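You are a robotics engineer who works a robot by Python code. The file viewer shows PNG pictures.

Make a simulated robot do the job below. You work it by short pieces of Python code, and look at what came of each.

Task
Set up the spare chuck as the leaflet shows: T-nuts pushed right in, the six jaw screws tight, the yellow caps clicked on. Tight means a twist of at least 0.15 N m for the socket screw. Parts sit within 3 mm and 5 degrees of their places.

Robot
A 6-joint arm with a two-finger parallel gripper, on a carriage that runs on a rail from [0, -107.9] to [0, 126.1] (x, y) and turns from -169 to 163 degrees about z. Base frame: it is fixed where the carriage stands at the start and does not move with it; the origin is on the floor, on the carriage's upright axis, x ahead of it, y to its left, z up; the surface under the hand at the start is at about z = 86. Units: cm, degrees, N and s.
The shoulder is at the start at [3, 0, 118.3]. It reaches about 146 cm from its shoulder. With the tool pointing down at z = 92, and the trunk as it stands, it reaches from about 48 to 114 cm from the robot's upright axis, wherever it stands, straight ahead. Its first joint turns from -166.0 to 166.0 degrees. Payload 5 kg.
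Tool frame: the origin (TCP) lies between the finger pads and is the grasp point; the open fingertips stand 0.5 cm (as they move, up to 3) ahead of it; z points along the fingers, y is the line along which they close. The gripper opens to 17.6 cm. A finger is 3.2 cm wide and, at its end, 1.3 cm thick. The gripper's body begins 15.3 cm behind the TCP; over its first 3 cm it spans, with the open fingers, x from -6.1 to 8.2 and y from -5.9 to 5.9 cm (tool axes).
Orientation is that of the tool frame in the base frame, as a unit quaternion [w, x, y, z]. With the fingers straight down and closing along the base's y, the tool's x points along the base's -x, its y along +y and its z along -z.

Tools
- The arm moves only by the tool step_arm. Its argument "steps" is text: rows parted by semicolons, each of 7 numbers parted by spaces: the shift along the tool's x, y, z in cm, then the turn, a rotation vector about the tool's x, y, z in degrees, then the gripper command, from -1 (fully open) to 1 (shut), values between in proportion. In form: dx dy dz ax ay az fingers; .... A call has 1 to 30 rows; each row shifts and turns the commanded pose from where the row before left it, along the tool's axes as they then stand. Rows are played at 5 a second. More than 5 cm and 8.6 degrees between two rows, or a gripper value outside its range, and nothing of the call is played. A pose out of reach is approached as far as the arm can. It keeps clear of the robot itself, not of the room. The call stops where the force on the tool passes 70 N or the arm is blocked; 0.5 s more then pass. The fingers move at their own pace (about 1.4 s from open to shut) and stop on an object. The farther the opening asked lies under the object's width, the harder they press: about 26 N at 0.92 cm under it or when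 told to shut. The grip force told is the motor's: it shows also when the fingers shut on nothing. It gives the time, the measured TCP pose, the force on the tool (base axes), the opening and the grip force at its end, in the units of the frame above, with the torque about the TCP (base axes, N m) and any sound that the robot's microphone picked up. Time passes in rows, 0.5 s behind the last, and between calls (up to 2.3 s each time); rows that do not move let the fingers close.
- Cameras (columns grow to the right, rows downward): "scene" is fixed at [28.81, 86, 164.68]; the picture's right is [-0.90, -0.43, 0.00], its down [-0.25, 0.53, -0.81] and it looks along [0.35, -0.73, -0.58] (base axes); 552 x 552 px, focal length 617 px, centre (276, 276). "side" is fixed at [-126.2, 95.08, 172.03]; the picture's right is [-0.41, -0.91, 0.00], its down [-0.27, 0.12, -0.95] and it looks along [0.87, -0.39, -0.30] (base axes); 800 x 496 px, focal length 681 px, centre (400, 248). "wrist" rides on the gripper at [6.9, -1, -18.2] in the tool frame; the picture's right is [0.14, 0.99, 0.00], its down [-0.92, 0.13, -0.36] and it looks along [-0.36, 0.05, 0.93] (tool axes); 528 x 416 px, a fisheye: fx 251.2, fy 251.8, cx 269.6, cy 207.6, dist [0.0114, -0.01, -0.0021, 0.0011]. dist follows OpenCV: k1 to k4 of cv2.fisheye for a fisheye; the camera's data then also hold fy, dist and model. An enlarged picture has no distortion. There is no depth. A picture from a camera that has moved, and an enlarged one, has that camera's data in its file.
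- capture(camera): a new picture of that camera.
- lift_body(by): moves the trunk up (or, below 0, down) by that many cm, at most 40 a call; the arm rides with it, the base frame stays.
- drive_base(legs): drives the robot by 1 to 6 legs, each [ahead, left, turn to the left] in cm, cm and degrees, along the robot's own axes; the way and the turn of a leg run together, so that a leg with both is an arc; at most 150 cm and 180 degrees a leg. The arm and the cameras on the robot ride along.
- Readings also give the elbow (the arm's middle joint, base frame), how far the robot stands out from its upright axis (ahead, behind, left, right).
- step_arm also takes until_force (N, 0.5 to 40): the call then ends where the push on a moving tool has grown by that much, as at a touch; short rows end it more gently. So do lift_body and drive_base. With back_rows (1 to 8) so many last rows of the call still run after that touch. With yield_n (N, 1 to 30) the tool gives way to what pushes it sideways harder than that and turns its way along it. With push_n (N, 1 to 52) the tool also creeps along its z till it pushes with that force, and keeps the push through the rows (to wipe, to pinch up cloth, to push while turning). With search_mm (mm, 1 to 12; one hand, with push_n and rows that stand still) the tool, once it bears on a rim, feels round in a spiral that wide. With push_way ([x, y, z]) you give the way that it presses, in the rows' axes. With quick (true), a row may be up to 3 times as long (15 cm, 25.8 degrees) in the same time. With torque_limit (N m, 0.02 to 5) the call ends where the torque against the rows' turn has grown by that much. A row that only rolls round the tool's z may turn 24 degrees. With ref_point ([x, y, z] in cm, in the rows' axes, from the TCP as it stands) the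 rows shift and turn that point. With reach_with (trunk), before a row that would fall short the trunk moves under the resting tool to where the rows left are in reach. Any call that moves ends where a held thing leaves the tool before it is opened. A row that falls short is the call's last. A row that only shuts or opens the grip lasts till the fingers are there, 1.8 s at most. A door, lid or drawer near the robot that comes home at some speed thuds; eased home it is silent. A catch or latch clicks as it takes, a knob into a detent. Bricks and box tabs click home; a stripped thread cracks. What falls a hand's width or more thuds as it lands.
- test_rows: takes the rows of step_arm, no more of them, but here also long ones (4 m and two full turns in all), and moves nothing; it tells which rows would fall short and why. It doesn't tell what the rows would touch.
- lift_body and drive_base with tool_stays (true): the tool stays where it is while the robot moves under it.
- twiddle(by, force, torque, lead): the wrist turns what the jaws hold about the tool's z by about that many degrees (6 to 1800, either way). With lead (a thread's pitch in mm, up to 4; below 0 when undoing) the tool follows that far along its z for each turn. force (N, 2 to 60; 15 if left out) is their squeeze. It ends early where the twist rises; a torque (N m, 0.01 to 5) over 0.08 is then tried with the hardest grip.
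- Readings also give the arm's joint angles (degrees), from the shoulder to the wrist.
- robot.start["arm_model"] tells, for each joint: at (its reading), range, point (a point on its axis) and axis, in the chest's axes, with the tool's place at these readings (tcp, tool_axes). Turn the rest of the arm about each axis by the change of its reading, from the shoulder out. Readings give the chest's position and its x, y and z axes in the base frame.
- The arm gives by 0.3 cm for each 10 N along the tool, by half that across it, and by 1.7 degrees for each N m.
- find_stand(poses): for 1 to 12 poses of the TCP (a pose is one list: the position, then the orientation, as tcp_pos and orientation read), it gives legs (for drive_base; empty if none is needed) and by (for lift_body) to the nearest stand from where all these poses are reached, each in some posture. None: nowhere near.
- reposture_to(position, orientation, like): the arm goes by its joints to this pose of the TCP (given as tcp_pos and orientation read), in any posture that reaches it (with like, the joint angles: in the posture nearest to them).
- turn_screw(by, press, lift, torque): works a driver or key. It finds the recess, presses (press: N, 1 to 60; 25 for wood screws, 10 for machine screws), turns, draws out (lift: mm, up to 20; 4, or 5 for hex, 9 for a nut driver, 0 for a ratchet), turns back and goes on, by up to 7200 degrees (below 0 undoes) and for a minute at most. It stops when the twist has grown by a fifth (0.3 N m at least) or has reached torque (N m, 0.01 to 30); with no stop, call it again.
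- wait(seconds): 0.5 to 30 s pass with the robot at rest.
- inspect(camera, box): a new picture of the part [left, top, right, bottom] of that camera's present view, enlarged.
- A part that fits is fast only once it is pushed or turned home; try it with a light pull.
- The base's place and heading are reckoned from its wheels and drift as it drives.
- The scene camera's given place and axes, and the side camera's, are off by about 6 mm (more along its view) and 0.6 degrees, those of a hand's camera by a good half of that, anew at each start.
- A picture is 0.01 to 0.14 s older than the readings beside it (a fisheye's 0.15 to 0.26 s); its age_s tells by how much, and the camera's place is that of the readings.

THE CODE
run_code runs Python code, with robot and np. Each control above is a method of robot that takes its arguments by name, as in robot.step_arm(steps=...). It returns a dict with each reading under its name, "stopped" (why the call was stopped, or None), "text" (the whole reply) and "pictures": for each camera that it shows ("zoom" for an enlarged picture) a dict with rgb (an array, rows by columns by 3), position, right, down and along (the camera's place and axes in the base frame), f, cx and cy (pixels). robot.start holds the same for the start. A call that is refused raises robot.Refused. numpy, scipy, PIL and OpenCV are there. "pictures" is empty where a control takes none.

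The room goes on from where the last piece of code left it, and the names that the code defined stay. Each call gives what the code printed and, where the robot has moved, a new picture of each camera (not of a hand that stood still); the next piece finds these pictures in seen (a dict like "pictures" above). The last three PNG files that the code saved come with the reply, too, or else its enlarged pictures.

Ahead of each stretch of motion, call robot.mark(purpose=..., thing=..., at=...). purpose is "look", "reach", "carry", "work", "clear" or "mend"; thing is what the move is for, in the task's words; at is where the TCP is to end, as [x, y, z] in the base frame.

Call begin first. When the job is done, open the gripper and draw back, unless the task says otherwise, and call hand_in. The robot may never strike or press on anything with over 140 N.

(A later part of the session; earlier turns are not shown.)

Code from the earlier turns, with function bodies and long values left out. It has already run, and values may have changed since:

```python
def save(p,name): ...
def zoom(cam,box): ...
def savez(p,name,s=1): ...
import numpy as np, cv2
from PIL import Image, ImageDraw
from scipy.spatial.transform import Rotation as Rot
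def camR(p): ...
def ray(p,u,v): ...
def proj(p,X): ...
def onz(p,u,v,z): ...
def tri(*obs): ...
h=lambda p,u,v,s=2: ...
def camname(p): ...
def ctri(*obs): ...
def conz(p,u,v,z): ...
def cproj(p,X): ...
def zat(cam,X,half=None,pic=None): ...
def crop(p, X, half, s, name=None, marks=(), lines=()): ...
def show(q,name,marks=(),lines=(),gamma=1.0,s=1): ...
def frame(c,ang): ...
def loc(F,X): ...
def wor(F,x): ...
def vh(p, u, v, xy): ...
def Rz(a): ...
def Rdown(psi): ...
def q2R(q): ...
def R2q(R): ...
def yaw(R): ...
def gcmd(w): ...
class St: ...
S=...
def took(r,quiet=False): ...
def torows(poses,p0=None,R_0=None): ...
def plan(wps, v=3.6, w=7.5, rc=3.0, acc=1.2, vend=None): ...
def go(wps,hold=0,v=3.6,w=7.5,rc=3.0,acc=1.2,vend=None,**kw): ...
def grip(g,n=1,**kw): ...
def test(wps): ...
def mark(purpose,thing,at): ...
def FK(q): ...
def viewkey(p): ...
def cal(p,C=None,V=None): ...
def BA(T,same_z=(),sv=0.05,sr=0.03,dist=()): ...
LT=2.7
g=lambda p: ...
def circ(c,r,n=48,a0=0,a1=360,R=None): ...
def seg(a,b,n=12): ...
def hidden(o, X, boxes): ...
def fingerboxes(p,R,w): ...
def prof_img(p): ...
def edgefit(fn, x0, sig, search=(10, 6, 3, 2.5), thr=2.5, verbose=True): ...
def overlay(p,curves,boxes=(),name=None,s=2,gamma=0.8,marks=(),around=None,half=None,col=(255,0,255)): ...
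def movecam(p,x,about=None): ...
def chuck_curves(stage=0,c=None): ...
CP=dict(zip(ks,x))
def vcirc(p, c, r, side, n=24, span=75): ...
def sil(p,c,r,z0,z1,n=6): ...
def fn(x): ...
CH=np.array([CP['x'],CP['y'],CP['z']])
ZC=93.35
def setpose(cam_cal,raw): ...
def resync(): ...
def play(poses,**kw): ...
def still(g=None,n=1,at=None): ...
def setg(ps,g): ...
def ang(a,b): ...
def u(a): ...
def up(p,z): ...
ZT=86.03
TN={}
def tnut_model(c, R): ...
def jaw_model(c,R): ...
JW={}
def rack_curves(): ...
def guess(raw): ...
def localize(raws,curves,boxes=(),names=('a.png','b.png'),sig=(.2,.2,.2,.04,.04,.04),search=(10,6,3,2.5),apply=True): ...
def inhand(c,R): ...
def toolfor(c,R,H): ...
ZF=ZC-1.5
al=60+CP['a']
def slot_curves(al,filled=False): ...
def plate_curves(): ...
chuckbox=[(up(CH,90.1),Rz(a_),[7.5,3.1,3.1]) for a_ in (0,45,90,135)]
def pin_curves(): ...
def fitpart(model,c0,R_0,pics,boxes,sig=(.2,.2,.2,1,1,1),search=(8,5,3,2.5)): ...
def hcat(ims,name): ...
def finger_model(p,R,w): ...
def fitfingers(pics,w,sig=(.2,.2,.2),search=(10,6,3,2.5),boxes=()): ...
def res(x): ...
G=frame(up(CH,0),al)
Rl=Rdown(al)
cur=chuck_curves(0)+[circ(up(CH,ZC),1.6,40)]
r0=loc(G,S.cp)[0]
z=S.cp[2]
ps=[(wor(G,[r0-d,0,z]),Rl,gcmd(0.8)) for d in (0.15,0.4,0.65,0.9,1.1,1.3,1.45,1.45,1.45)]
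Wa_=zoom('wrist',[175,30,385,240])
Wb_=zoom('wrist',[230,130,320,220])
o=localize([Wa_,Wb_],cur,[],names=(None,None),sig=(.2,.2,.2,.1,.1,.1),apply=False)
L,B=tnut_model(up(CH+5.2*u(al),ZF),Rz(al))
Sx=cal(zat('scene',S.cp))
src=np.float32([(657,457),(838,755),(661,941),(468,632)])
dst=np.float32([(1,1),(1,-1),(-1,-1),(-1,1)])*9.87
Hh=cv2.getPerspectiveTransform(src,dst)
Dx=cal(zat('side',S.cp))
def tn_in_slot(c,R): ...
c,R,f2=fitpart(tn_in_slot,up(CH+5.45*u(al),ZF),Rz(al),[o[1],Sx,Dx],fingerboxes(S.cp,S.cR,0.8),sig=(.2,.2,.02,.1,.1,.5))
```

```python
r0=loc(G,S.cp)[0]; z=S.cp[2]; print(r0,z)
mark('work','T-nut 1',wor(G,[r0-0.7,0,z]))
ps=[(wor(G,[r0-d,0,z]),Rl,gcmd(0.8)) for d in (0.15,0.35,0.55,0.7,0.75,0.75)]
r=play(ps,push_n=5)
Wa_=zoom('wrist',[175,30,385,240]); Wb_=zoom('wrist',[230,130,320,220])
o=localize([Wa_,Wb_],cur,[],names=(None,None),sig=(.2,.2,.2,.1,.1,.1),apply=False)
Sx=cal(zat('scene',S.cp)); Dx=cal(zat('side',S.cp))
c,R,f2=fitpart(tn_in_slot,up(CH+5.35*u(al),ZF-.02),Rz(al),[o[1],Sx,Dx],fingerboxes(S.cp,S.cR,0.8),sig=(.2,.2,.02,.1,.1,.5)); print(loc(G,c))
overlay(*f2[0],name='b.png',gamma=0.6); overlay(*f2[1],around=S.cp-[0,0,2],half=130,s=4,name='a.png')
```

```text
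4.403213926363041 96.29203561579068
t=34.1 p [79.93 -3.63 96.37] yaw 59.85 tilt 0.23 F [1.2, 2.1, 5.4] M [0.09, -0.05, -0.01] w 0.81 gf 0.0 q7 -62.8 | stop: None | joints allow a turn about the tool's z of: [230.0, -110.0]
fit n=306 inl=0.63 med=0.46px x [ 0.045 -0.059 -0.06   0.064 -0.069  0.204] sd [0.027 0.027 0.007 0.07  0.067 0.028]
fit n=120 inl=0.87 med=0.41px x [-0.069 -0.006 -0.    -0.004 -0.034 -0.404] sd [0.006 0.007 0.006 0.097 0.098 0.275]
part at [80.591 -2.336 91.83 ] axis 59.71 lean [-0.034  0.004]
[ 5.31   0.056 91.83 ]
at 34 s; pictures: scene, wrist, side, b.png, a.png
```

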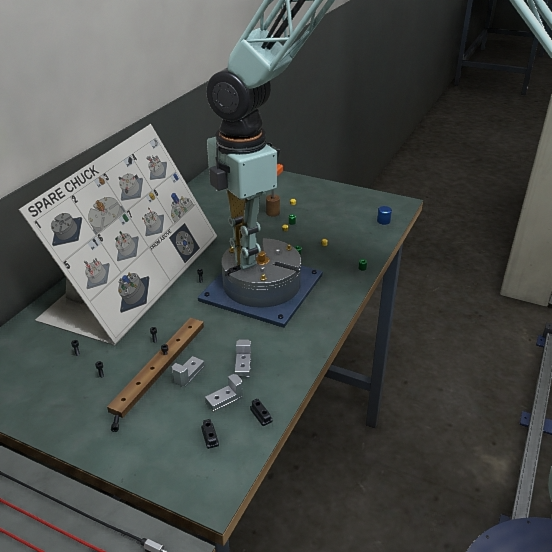

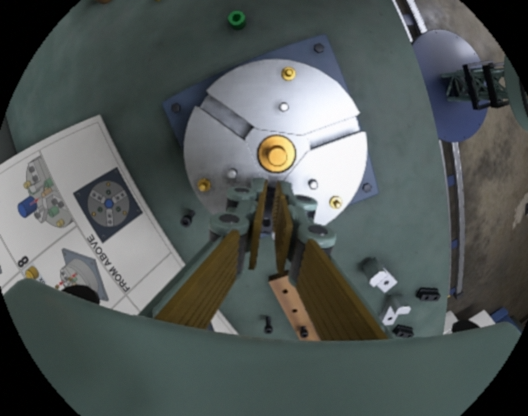

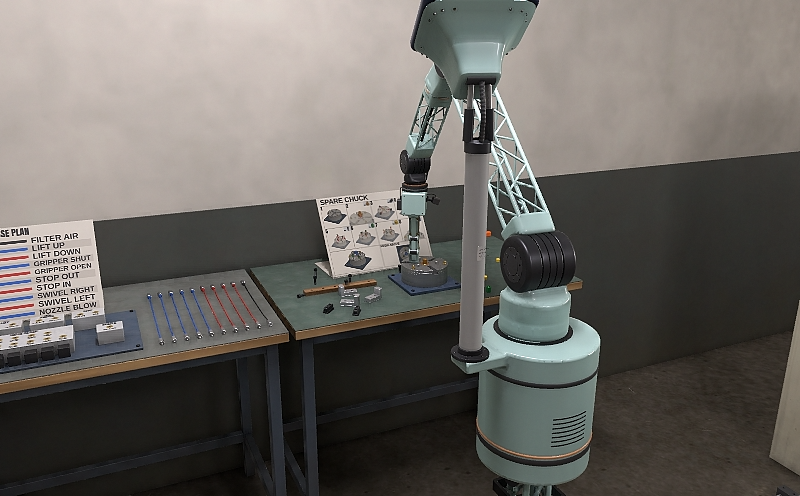

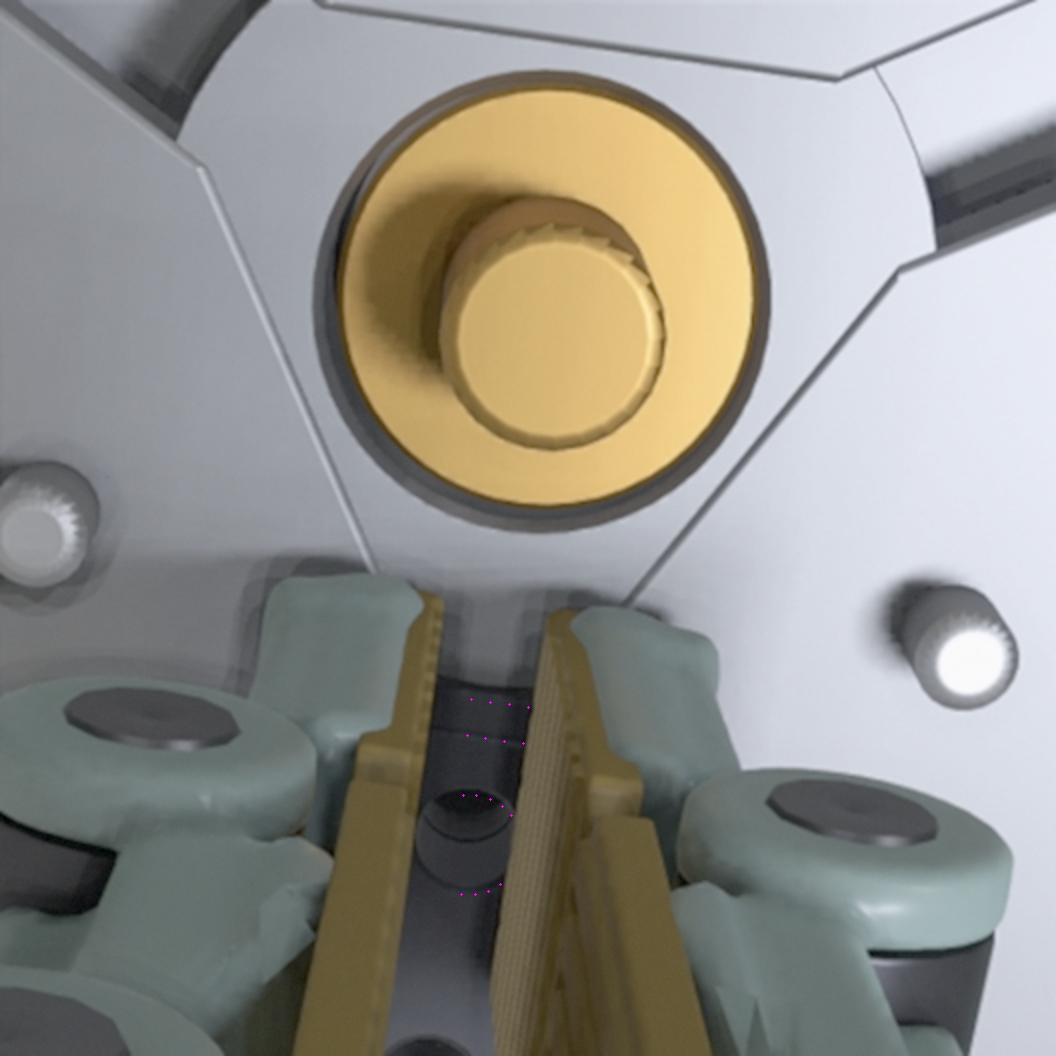

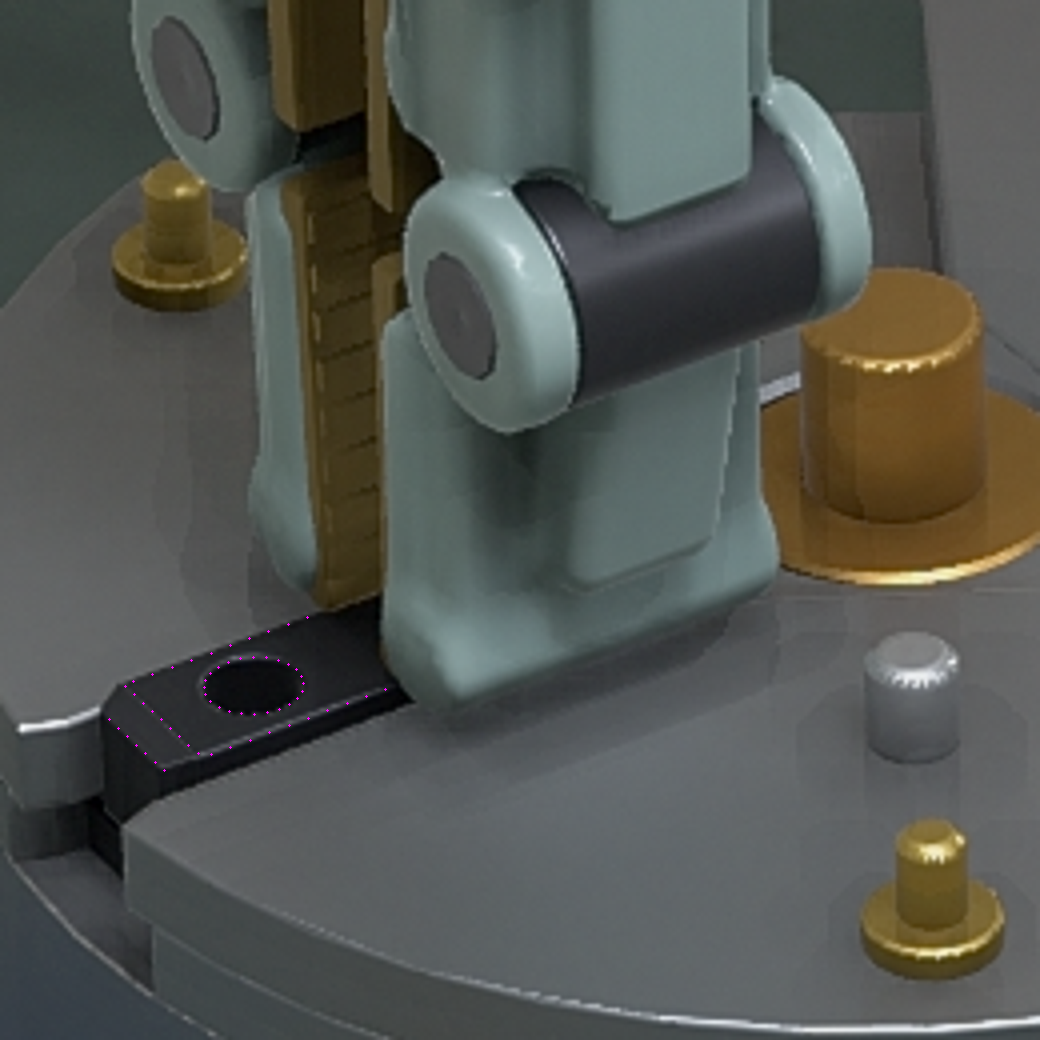

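```python
S.cp=S.cp+[0.02,-0.03,-0.2]; S.off=S.cp-S.p+[0,0,0.15]
c,a=TN['t2']; Rp=Rdown(a-180)
tg=up(c+2.35*u(a),ZT+0.85+LT)
mark('reach','T-nut 2',tg)
ps=plan([(up(S.cp,99.6),None,None),(up(tg,96.0)+(S.cp-tg)*[0.04,0.04,0],Rp,gcmd(2.5)),(up(tg,93),None,None),(tg,None,None)],rc=2.0,vend=0.9,w=8.3)
print(len(ps))
r=play(ps+still(n=2,at=ps[-1]))
def table_curves(skip=()):
    cur=rack_curves(); bx=[]
    for k in TN:
        if k not in skip: L,B=tnut_model(up(TN[k][0],ZT),Rz(TN[k][1])); cur+=L; bx+=B
    for k in JW:
        if k not in skip: L,B=jaw_model(up(JW[k][0],ZT),Rz(JW[k][1])); cur+=L; bx+=B
    return cur,bx
gone=['t1']
Wa_=zoom('wrist',[150,110,440,340]); Wb_=zoom('wrist',[225,150,315,240])
o=localize([Wa_,Wb_],*table_curves(gone)); print(tg-S.cp)
```

```text
18
t=38.2 p [59.93 26.15 89.89] yaw -32.99 tilt 0.00 F [0.8, 0.5, 0.5] M [0.01, -0.05, 0.01] w 2.43 gf 0.1 q7 57.4 | stop: None | mean force: [0.22, -0.02, -0.48] joints allow a turn about the tool's z of: [110.0, -230.0]
fit n=309 inl=0.79 med=0.34px x [-0.045 -0.177 -0.048  0.018 -0.035 -0.037] sd [0.014 0.016 0.016 0.037 0.038 0.031]
pose [59.888 26.041 89.532] was [59.933 26.218 89.58 ] off to reading [-0.042 -0.109 -0.358] yaw -32.89 tilt [-0.152 -0.012]
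[0.045 0.177 0.048]
at 38 s; pictures: scene, wrist, side, a.png, b.png
```

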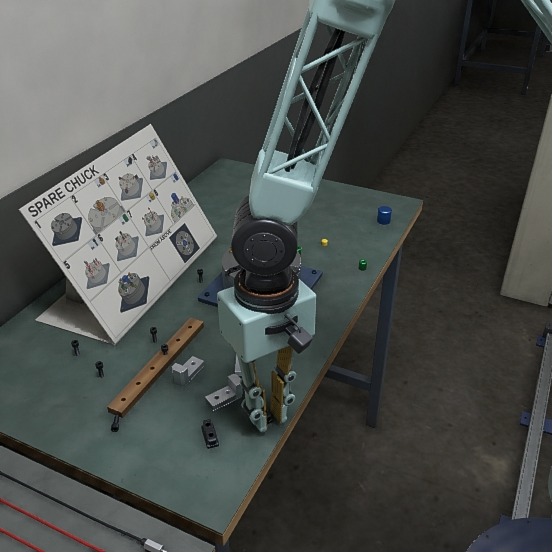

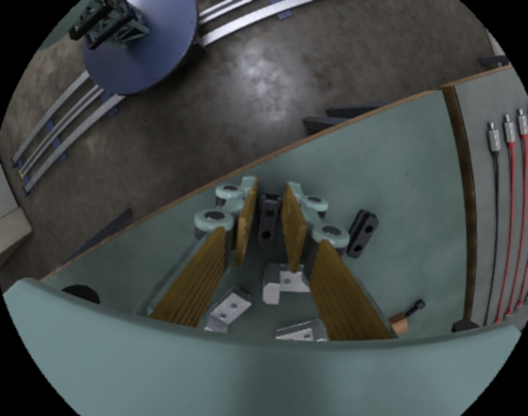

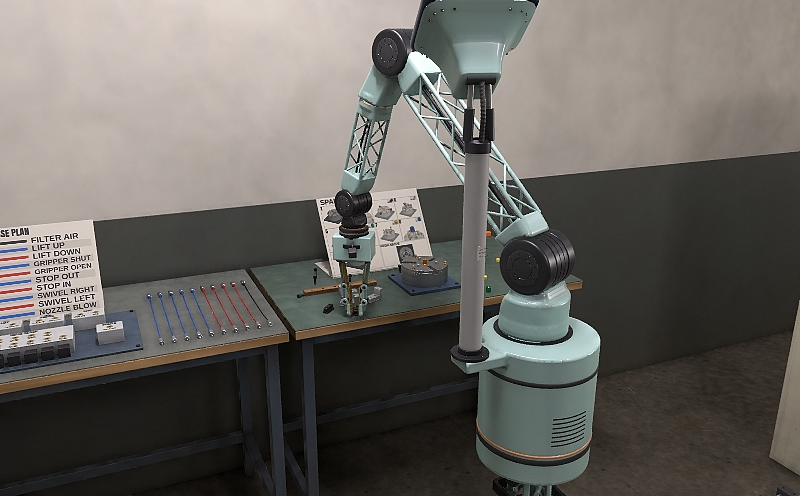

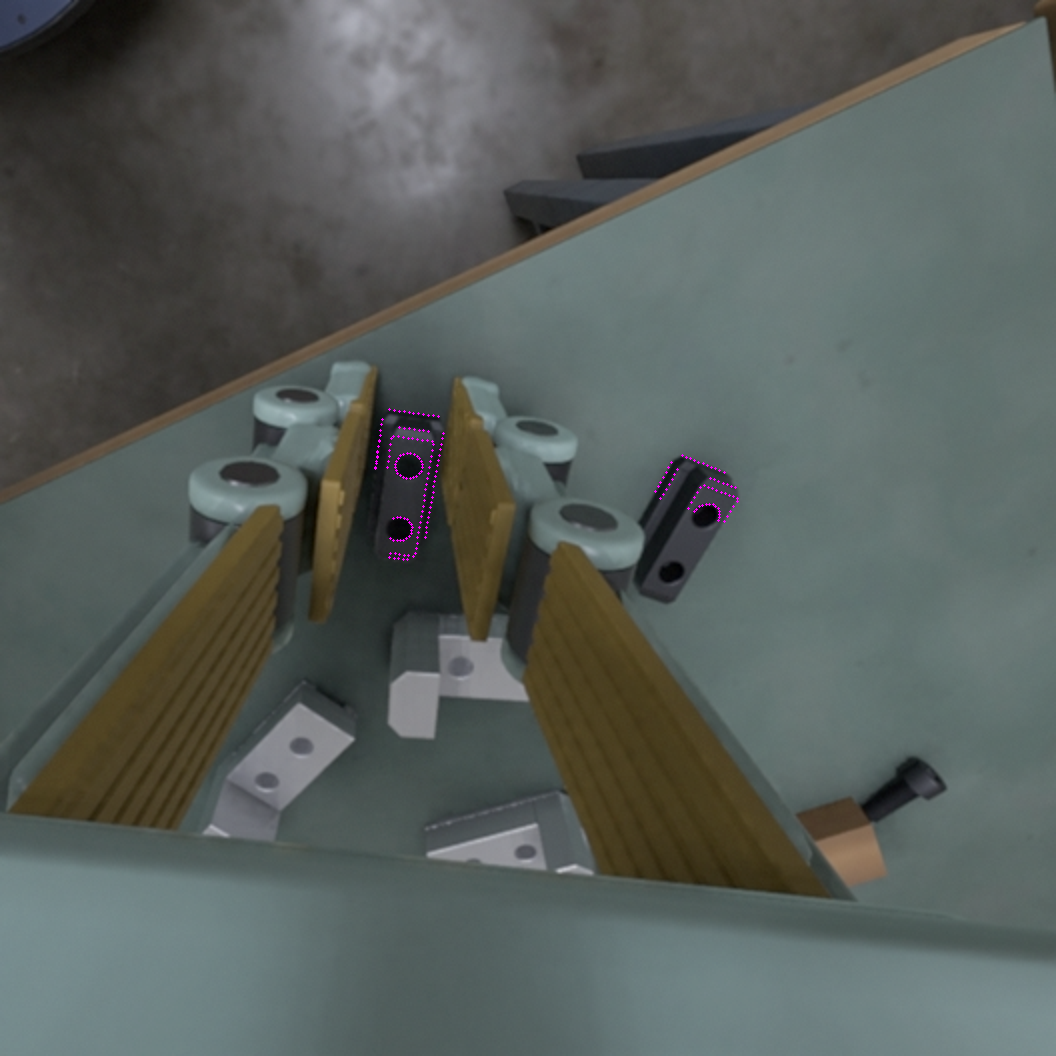

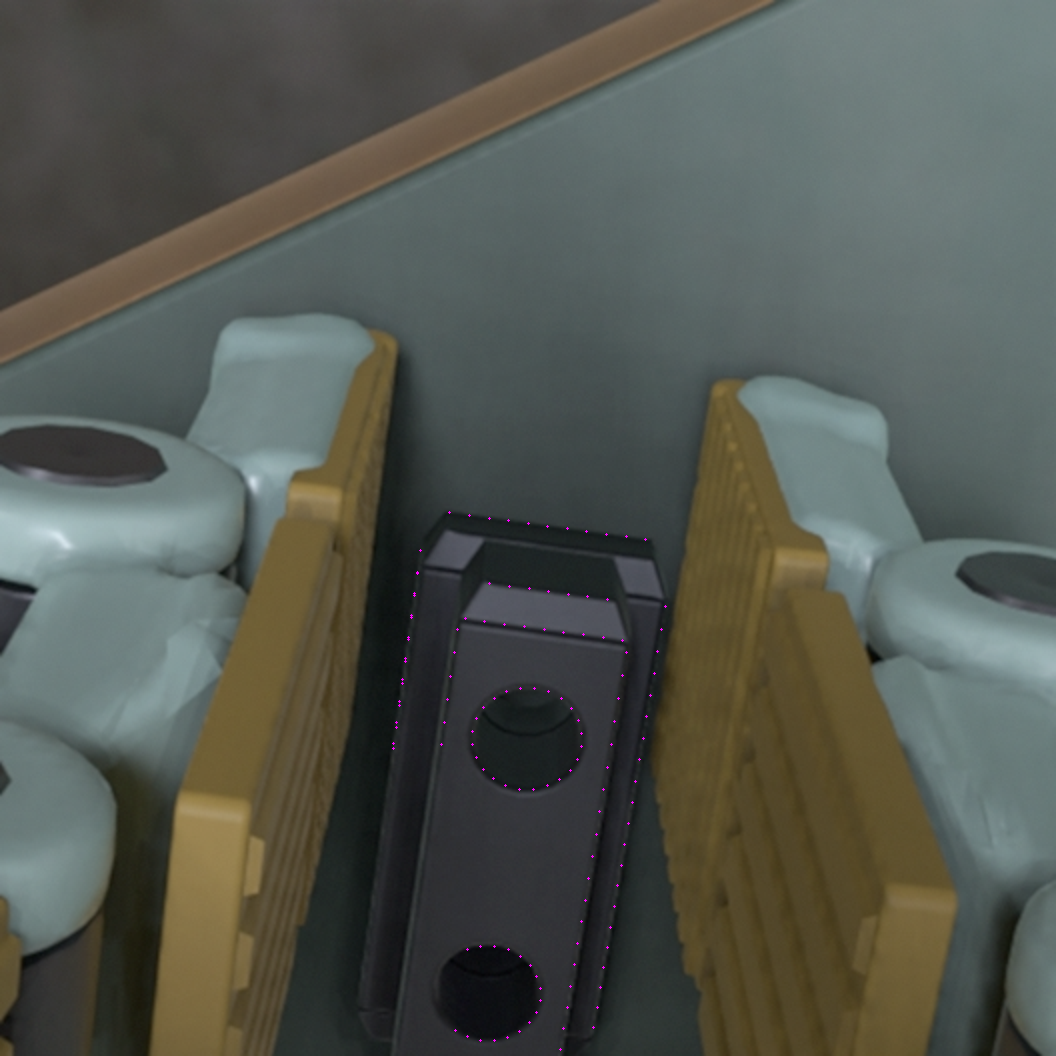

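```python
p1=tg-0.05*u(a)*-1+[0,0,0.0]
mark('reach','T-nut 2',p1)
play([(p1,Rp,gcmd(2.0)),(p1,Rp,gcmd(2.0)),(p1,Rp,1.0)])
h0=S.cR.T@(up(c,ZT)-S.cp); h0[1]=0; print(h0)
H=(h0,S.cR.T@Rz(yaw(S.cR)))
al=180+CP['a']; G=frame(up(CH,0),al)
tg,Rt=toolfor(up(CH+11.1*u(al),ZF+0.1),Rz(al+180),H); print(tg,yaw(Rt))
mark('carry','T-nut 2',tg)
ps=plan([(up(S.cp,95.0),None,None),(tg,Rt,None)],rc=2.5,w=8.3,vend=0.9)
r=play(ps+still(n=3,at=ps[-1]))
def look_tnut(box=[175,190,385,340]):
    Wa_=zoom('wrist',box); Wb_=zoom('wrist',[225,175,315,265])
    return Wa_,Wb_
Wa_,Wb_=look_tnut()
c0=S.cp+S.cR@H[0]; R_0=S.cR@H[1]
Sx=cal(zat('scene',c0+[1,0,1])); Dx=cal(zat('side',c0))
x,f=fitfingers([Sx,Dx],1.3)
FB=fingerboxes(S.cp+x,S.cR,1.3)
c,R,f2=fitpart(tnut_model,c0+x,R_0,[Sx,Dx],FB+chuckbox,sig=(.1,.1,.1,.5,.5,.5)); print(loc(G,c),np.degrees(Rz(al).T@R[:,2]))
hcat([overlay(f2[0][0],f2[0][1]+f[0][1],f2[0][2][:2]+f[0][2],around=c+[0,0,2],half=150,s=3.5),overlay(f2[1][0],f2[1][1]+f[1][1],f2[1][2][:2]+f[1][2],around=c+[0,0,2],half=75,s=7)],'c.png')
savez(Wa_,'a.png',2); savez(Wb_,'b.png',2)
```

```text
t=39.2 p [59.88 26.27 89.76] yaw -32.99 tilt 0.00 F [0.7, -0.6, 1.5] M [0.0, 0.0, -0.03] w 1.3 gf 25.8 q7 57.8 | stop: None | mean force: [0.01, -0.03, 1.14] joints allow a turn about the tool's z of: [110.0, -230.0]
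[-2.4   0.    3.55]
[64.493 -6.994 95.5  ] 0.11000000000003121
t=42.7 p [64.43 -6.64 95.63] yaw 0.11 tilt 0.11 F [-0.2, 0.5, -0.3] M [-0.04, 0.03, 0.0] w 1.3 gf 26.1 q7 -5.9 | stop: None | mean force: [0.03, -0.39, -0.9] joints allow a turn about the tool's z of: [180.0, -160.0]
fit n=96 inl=0.75 med=0.30px x [-0.152  0.23   0.196] sd [0.006 0.009 0.007]
fit n=101 inl=0.66 med=0.22px x [ 0.02   0.099 -0.142 -0.413  0.077  0.193] sd [0.012 0.025 0.018 0.346 0.305 0.39 ]
part at [66.761 -6.66  92.004] axis 0.30 lean [0.076 0.413]
[11.232 -0.329 92.004] [-0.077 -0.413 57.294]
at 43 s; pictures: scene, wrist, side, a.png, b.png
```

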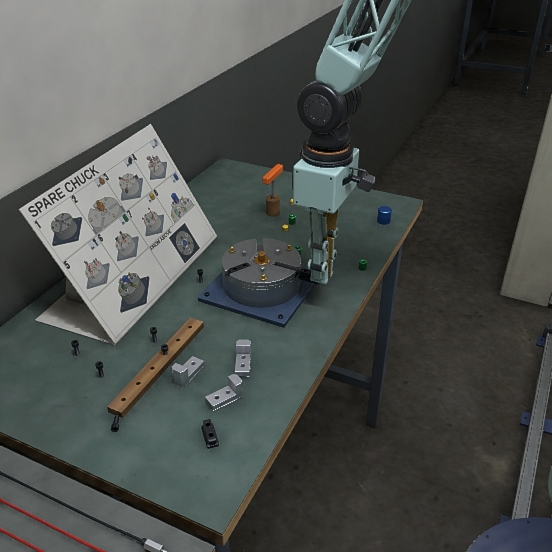

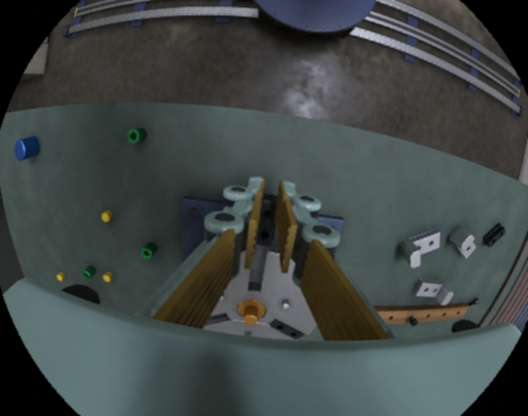

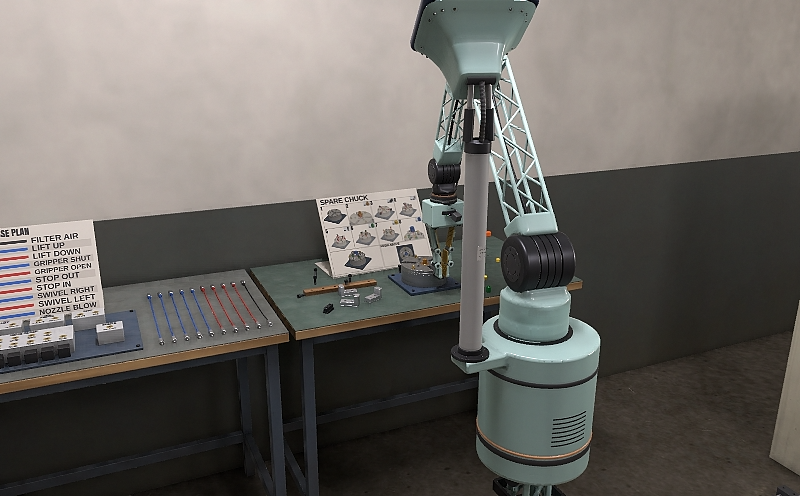

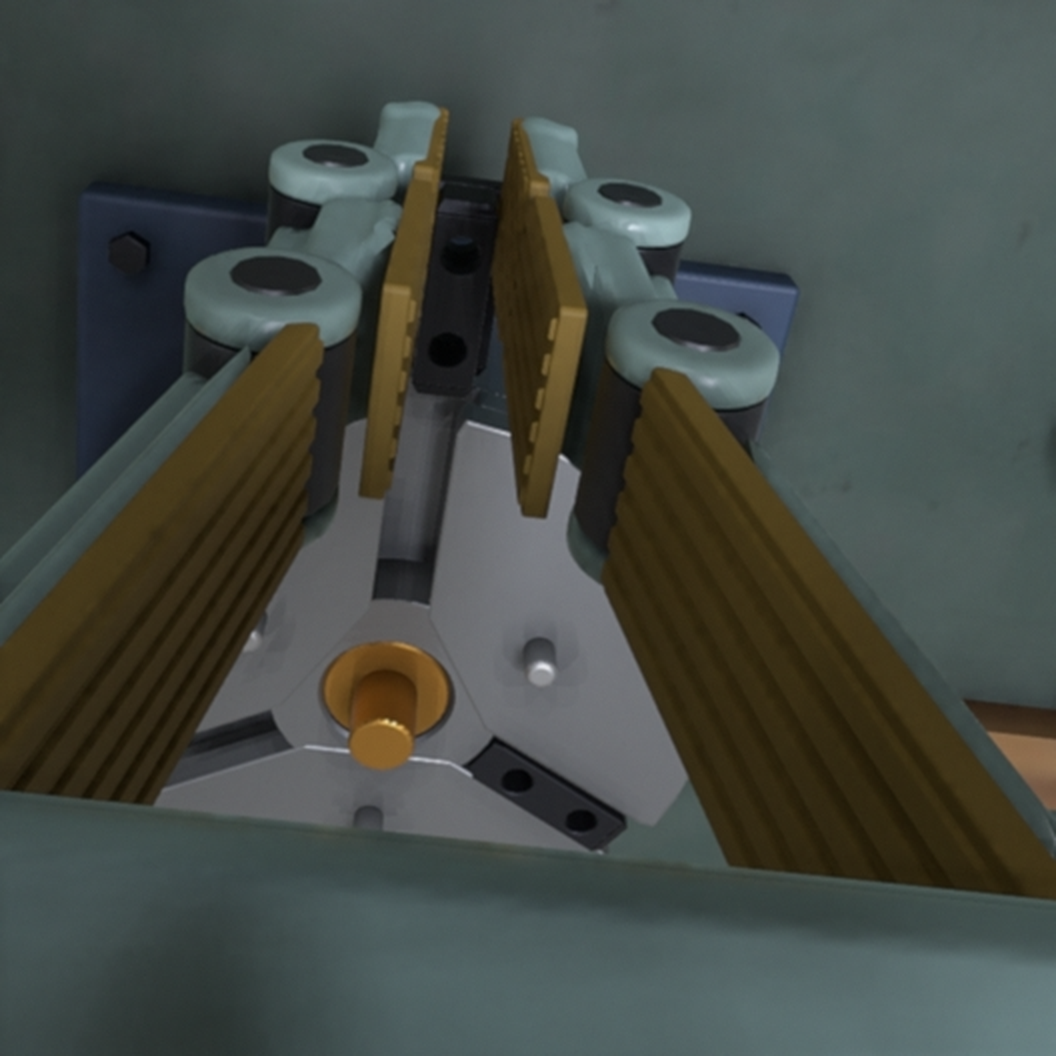

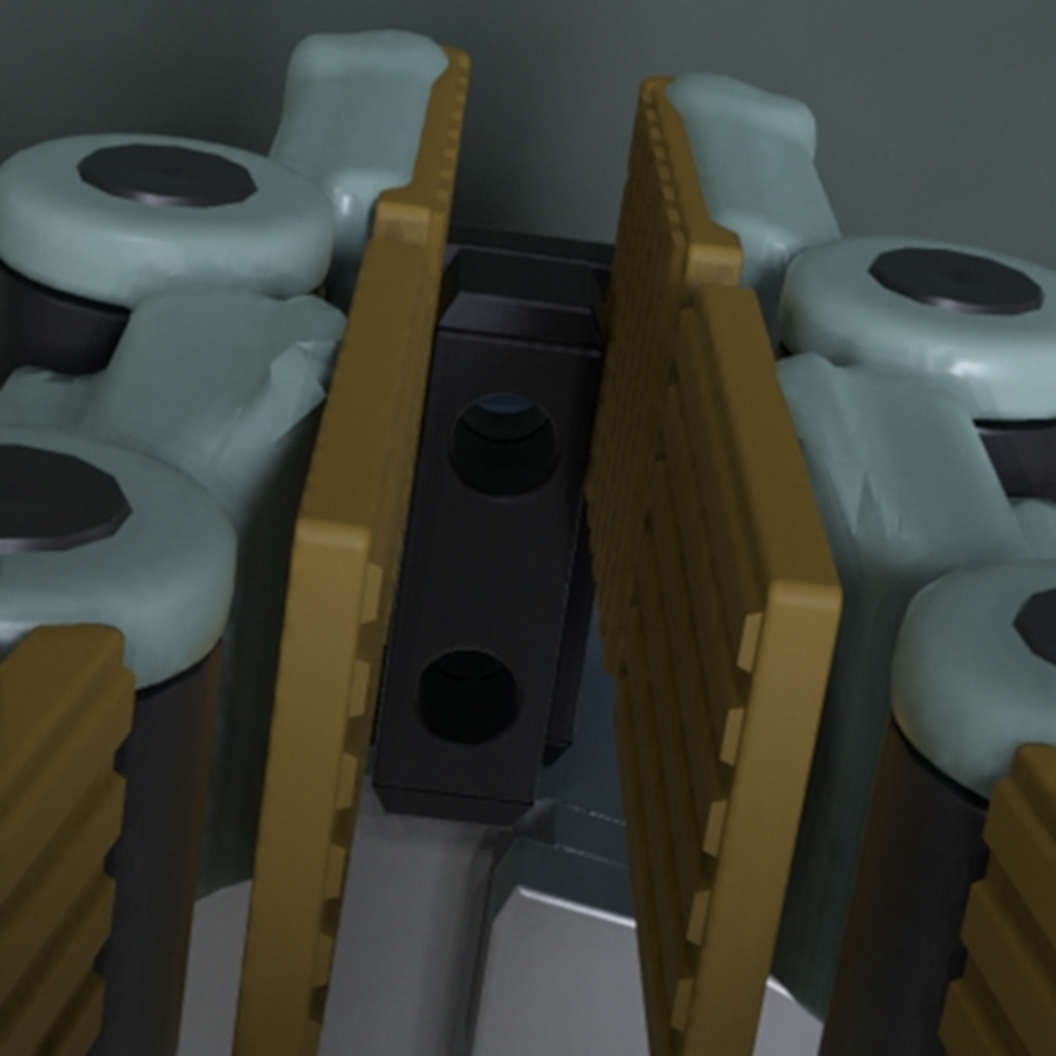

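```python
def fingerboxes(p,R,w):
    B=[]
    for s in (-1,1):
        B.append((p+R@np.array([0,s*(w/2+0.70),0.4]),R,[1.68,0.72,2.33]))
        B.append((p+R@np.array([0,s*(w/2+0.45),-4.3]),R,[1.55,0.4,2.4]))
        B.append((p+R@np.array([0,s*(w/2+1.8),-4.3]),R,[1.72,1.05,3.6]))
        a=np.array([0,s*(w/2+0.95),-7.0]); b=np.array([0,s*3.0,-14.5]); d=b-a; L=np.linalg.norm(d); d/=L
        Rl_=np.stack([[1,0,0],np.cross(d,[1,0,0]),d],1); n=np.array([0,s,0.])
        B.append((p+R@((a+b)/2+n*0.9),R@Rl_,[1.6,1.0,L/2+0.3]))
    B.append((p+R@np.array([-1,0,-17]),R,[6,6,1.7]))
    return B
SEAT={'t1':(up(CH+5.3*u(60.11),ZF-.02),Rz(60.11))}
def chuck_all(stage=0):
    cur=chuck_curves(3)+[circ(up(CH,ZC),1.6,40)]+pin_curves(); bx=[(up(CH,94.2),np.eye(3),[.7,.7,.85])]
    for k in range(3):
        a_=CP['a']+60+120*k
        if not any(abs((ang(CH,v[0])-a_+180)%360-180)<10 for v in SEAT.values()):
            Gk=frame([CP['x'],CP['y'],0],a_)
            for s in (-1,1): cur.append(wor(Gk,seg([3.1,s*0.73,ZC-.02],[7.7,s*0.73,ZC-.02],14)))
    for k,(c_,R_) in SEAT.items():
        if k[0]=='t' and not any(j[0]=='j' and np.linalg.norm((v[0]-c_)[:2])<1 for j,v in SEAT.items()):
            L,B=tn_in_slot(c_,R_); cur+=L; bx+=B
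        if k[0]=='j':
            L,B=jaw_model(c_,R_); cur+=L; bx+=B
    return cur,bx
S.cp=S.cp+[-0.14,0.3,0.08]
cur,bx=chuck_all(); L,B=tnut_model(c,R)
o=localize([Wa_,Wb_],cur,bx+B,names=('a.png',None),sig=(.1,.1,.1,.05,.05,.05),search=(6,3,2.5))
FB=fingerboxes(S.cp,S.cR,1.3)
c,R,f2=fitpart(tnut_model,c,R,[o[1],Sx,Dx],FB+chuckbox,sig=(.1,.1,.1,.5,.5,.5),search=(5,3,2.5)); print(loc(G,c),np.degrees(Rz(al).T@R[:,2]),inhand(c,R)[0])
overlay(*f2[0],name='b.png',gamma=0.6)
L,B=finger_model(S.cp,S.cR,1.3)
hcat([overlay(Sx,f2[1][1]+L,f2[1][2][:2]+B,around=c+[0,0,2],half=150,s=3.5,gamma=.6),overlay(Dx,f2[1][1]+L,f2[1][2][:2]+B,around=c+[0,0,2],half=75,s=7,gamma=.6)],'c2.png')
Image.open('c2.png').save('c.png')
```

```text
fit n=2 inl=0.50 med=0.93px x [ 0.023 -0.003  0.014 -0.    -0.003 -0.   ] sd [0.055 0.099 0.087 0.05  0.049 0.05 ]
pose [64.376 -6.697 95.594] was [64.353 -6.694 95.58 ] off to reading [-0.054 -0.057 -0.036] yaw 0.02 tilt [ 0.002 -0.232]
fit n=205 inl=0.70 med=0.27px x [-0.003 -0.038 -0.023 -0.305  0.205 -0.367] sd [0.004 0.009 0.004 0.281 0.116 0.14 ]
part at [66.758 -6.698 91.981] axis -0.07 lean [0.284 0.717]
[11.235 -0.291 91.981] [-0.286 -0.716 57.291] [-2.381  0.013  3.613]
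at 43 s; pictures: a.png, b.png
```

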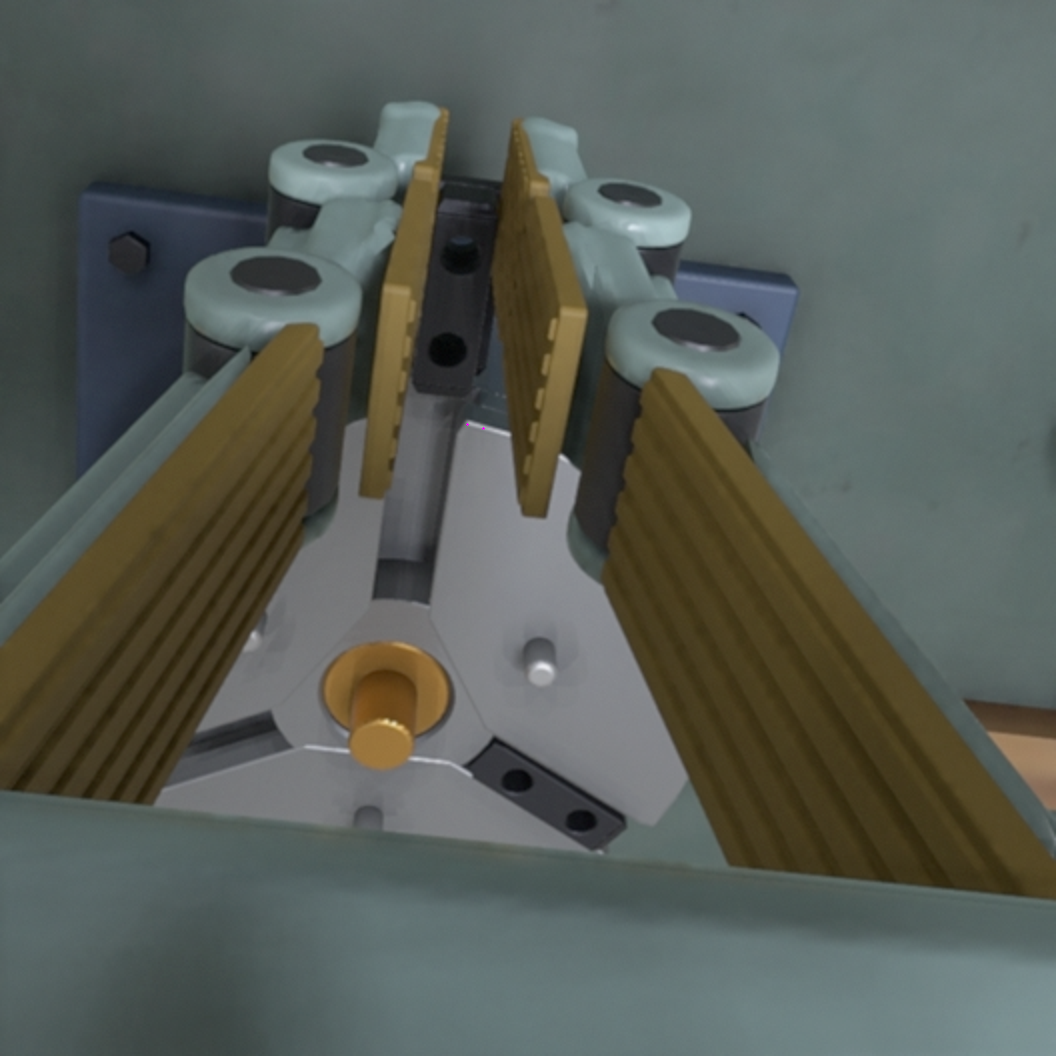

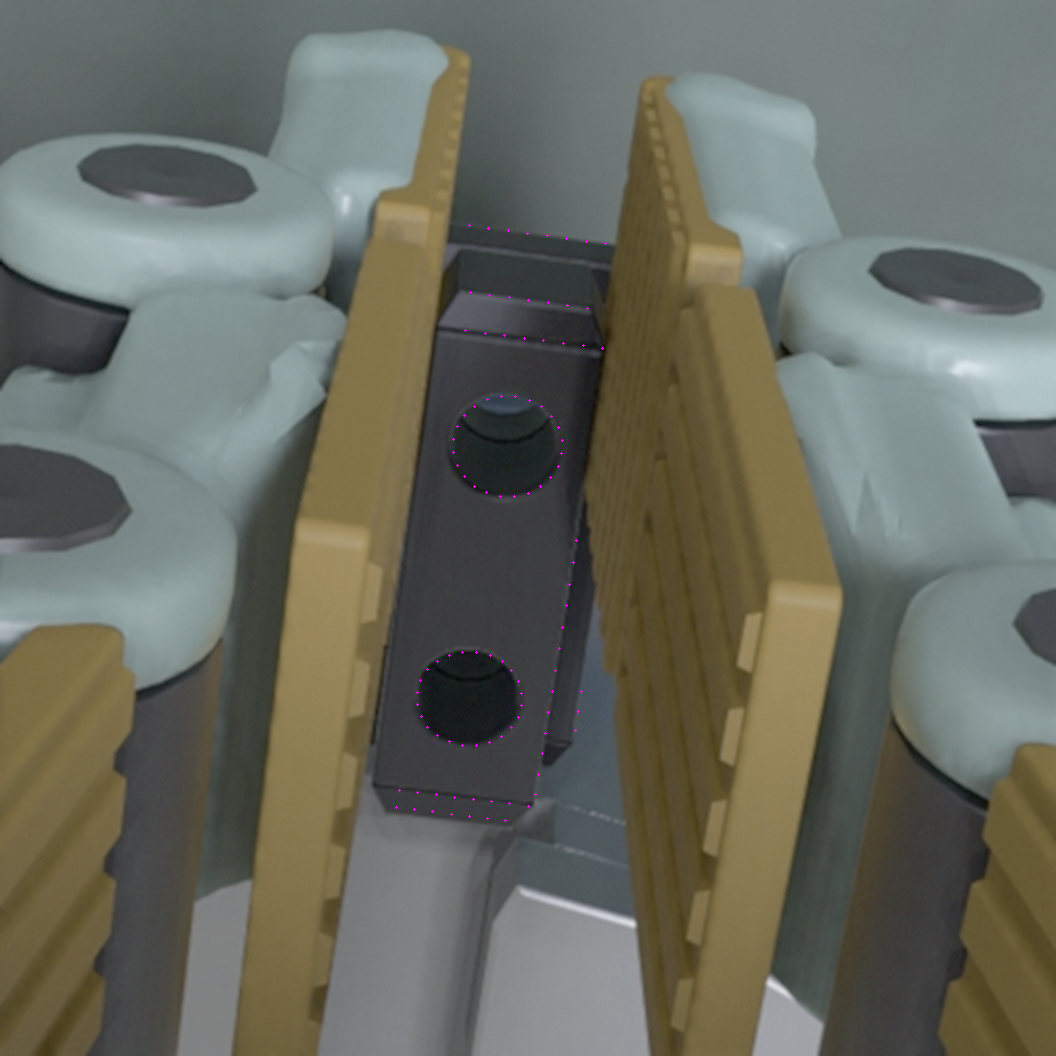

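```python
_fb=fingerboxes
def fingerboxes(p,R,w,_fb=_fb):
    B=_fb(p,R,w); B[-1]=(p+R@np.array([-1.5,0,-17]),R,[4.6,6,1.7]); return B
L,B=tnut_model(c,R)
o=localize([Wa_,Wb_],cur,bx+B,names=('a.png',None),sig=(.1,.1,.1,.05,.05,.05),search=(6,3,2.5))
FB=fingerboxes(S.cp,S.cR,1.3)
c,R,f2=fitpart(tnut_model,c,R,[o[1],Sx,Dx],FB+chuckbox,sig=(.1,.1,.1,.5,.5,.5),search=(5,3,2.5)); print(loc(G,c),np.degrees(Rz(al).T@R[:,2]),inhand(c,R)[0])
L,B=finger_model(S.cp,S.cR,1.3)
hcat([overlay(Sx,f2[1][1]+L,f2[1][2][:2]+B,around=c+[0,0,2],half=150,s=3.5,gamma=.6),overlay(Dx,f2[1][1]+L,f2[1][2][:2]+B,around=c+[0,0,2],half=75,s=7,gamma=.6).crop((0,0,900,1050))],'c.png')
```

```text
fit n=157 inl=0.65 med=0.52px x [-0.041 -0.071  0.167 -0.004 -0.013 -0.029] sd [0.02  0.021 0.034 0.046 0.047 0.033]
pose [64.335 -6.768 95.761] was [64.376 -6.697 95.594] off to reading [-0.095 -0.128  0.131] yaw 0.02 tilt [ 0.002 -0.232]
fit n=208 inl=0.71 med=0.36px x [ 0.025 -0.078 -0.031 -0.485  0.774  0.06 ] sd [0.005 0.007 0.004 0.226 0.114 0.134]
part at [66.782 -6.776 91.95 ] axis -0.01 lean [1.058 1.202]
[11.21  -0.213 91.95 ] [-1.06  -1.2   57.273] [-2.447  0.007  3.811]
at 43 s; pictures: a.png, c.png
```

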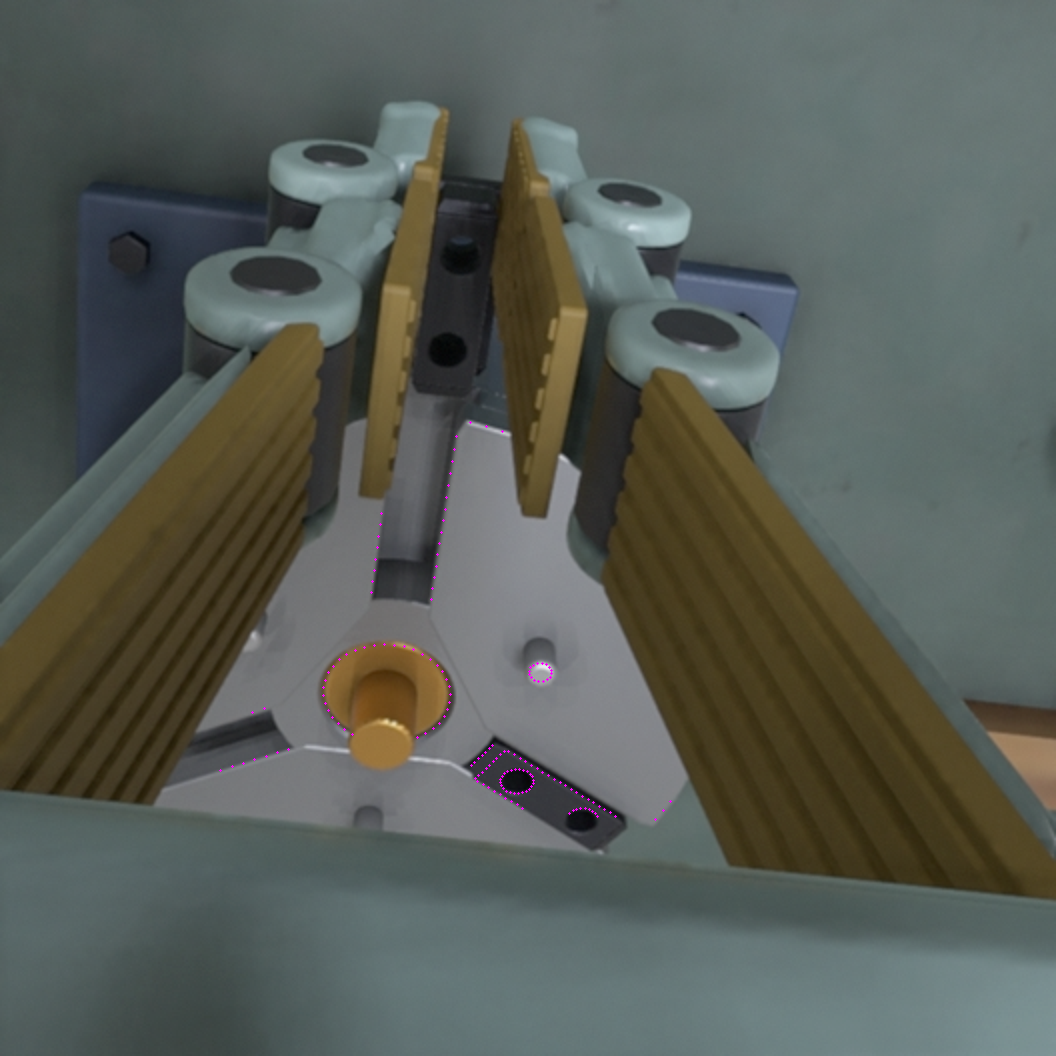

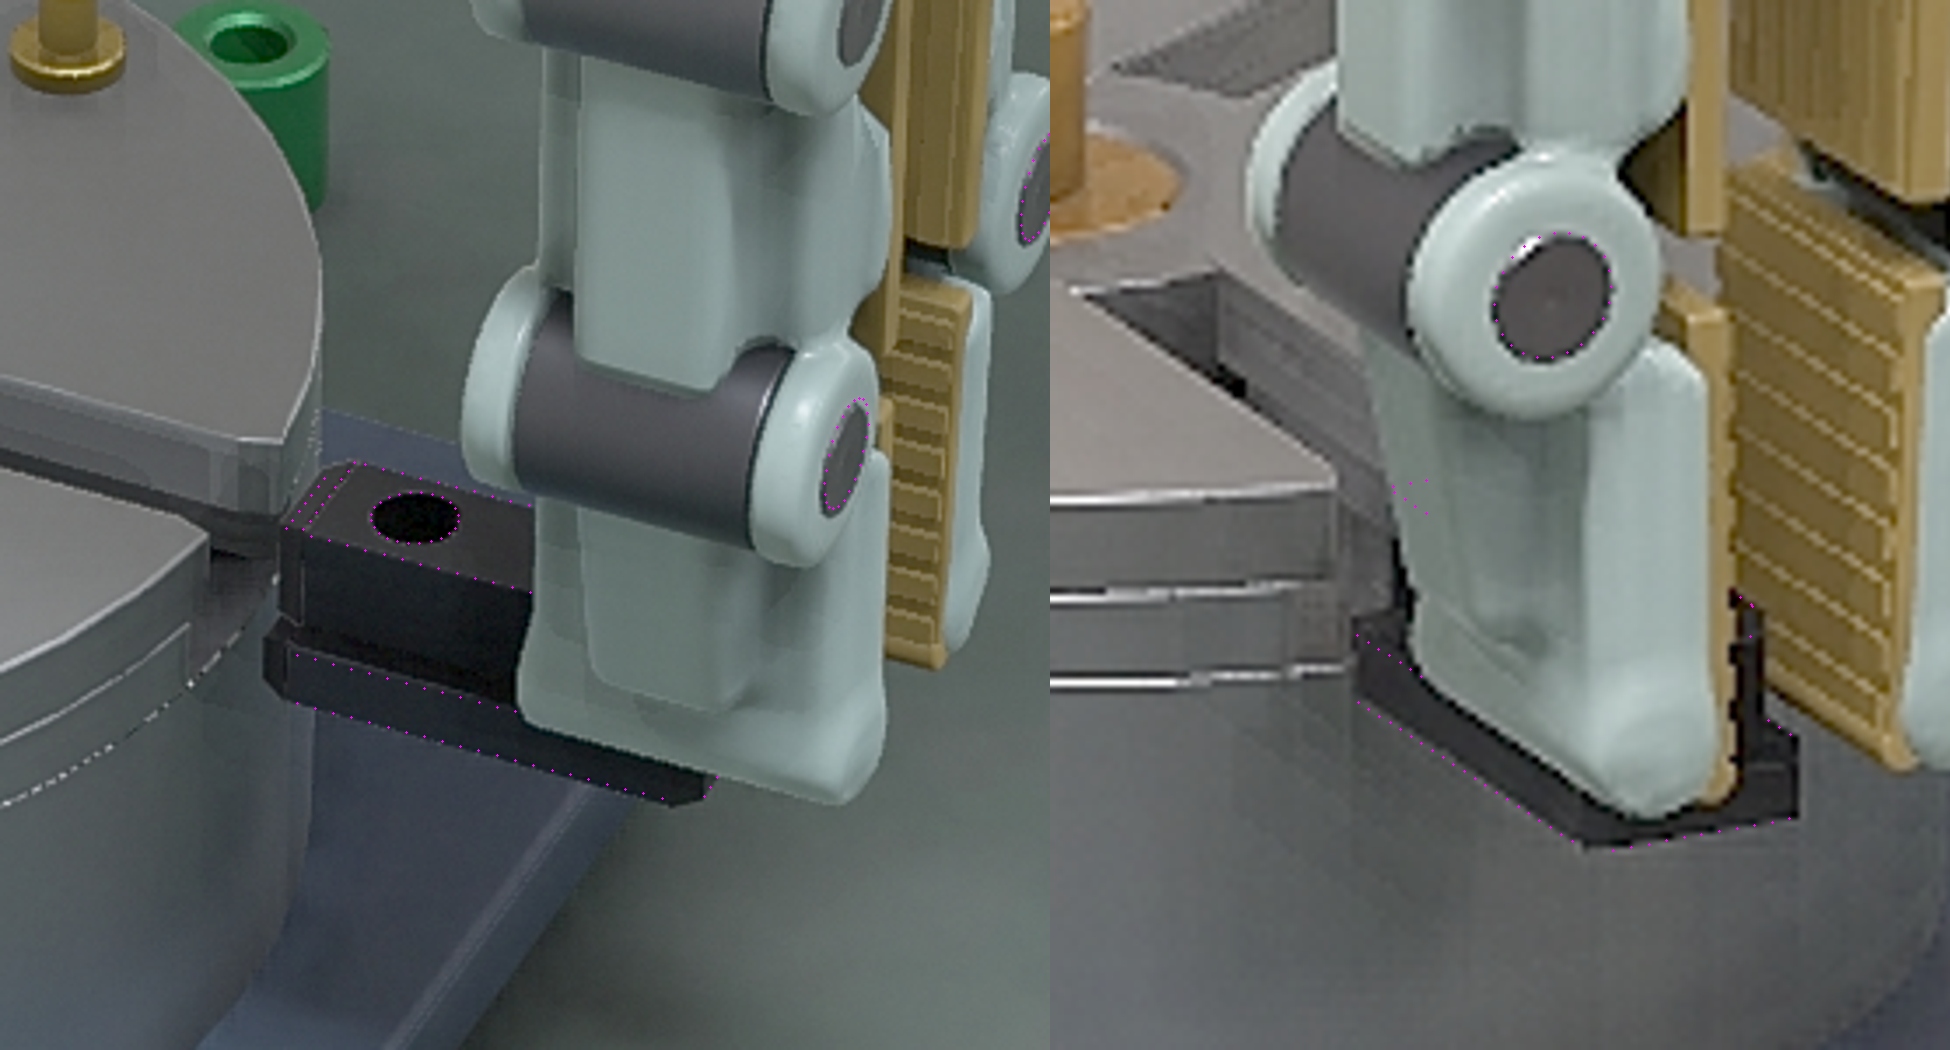

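```python
c2=np.array([66.775,-6.76,91.97]); Rc=Rot.from_euler('y',0.6,degrees=True).as_matrix()@Rz(0.05)
H=inhand(c2,Rc); print(H[0])
t0,Rt=toolfor(up(CH+10.75*u(al),ZF+0.08),Rz(al+180),H); t1_,_=toolfor(up(CH+7.6*u(al),ZF+0.06),Rz(al+180),H)
print(t0,t1_,np.degrees(Rt[:2,2]),yaw(Rt))
mark('carry','T-nut 2',t1_)
ps=plan([(t0,Rt,None),(t1_,None,None)],v=0.35,acc=0.3,rc=0.1)
r=play(ps+still(n=1,at=ps[-1]),until_force=5)
Sx=cal(zat('scene',S.cp+[1,0,-2])); Dx=cal(zat('side',S.cp))
x,f=fitfingers([Sx,Dx],1.3); print(loc(G,S.cp+x))
hcat([overlay(*f[0],around=S.cp+[1,0,-2],half=150,s=3.5,gamma=.6),overlay(*f[1],around=S.cp-[0,0,1],half=75,s=7,gamma=.6).crop((0,0,900,1050))],'c.png')
```

```text
[-2.44   0.023  3.791]
[64.763 -6.999 95.695] [67.913 -6.993 95.675] [ 0.602 -0.231] 0.0733764969716018
t=44.5 p [65.58 -6.96 95.74] yaw 0.34 tilt 0.70 F [-1.2, 3.5, -0.4] M [0.08, 0.04, 0.13] w 1.37 gf 26.0 q7 -6.6 | stop: stopped in row 6: the force on the tool changed by as much as was asked; the commanded pose now lies on the row's line, as far along as the tool got | joints allow a turn about the tool's z of: [180.0, -160.0] stopped in row 6: the force on the tool changed by as much as was asked; the commanded pose now lies on the row's line, as far along as the tool got
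  now at [65.484 -6.998 95.69 ]
fit n=96 inl=0.74 med=0.27px x [ 0.068 -0.12  -0.074] sd [0.006 0.009 0.008]
[12.442  0.126 95.616]
at 44 s; pictures: scene, wrist, side, c.png
```

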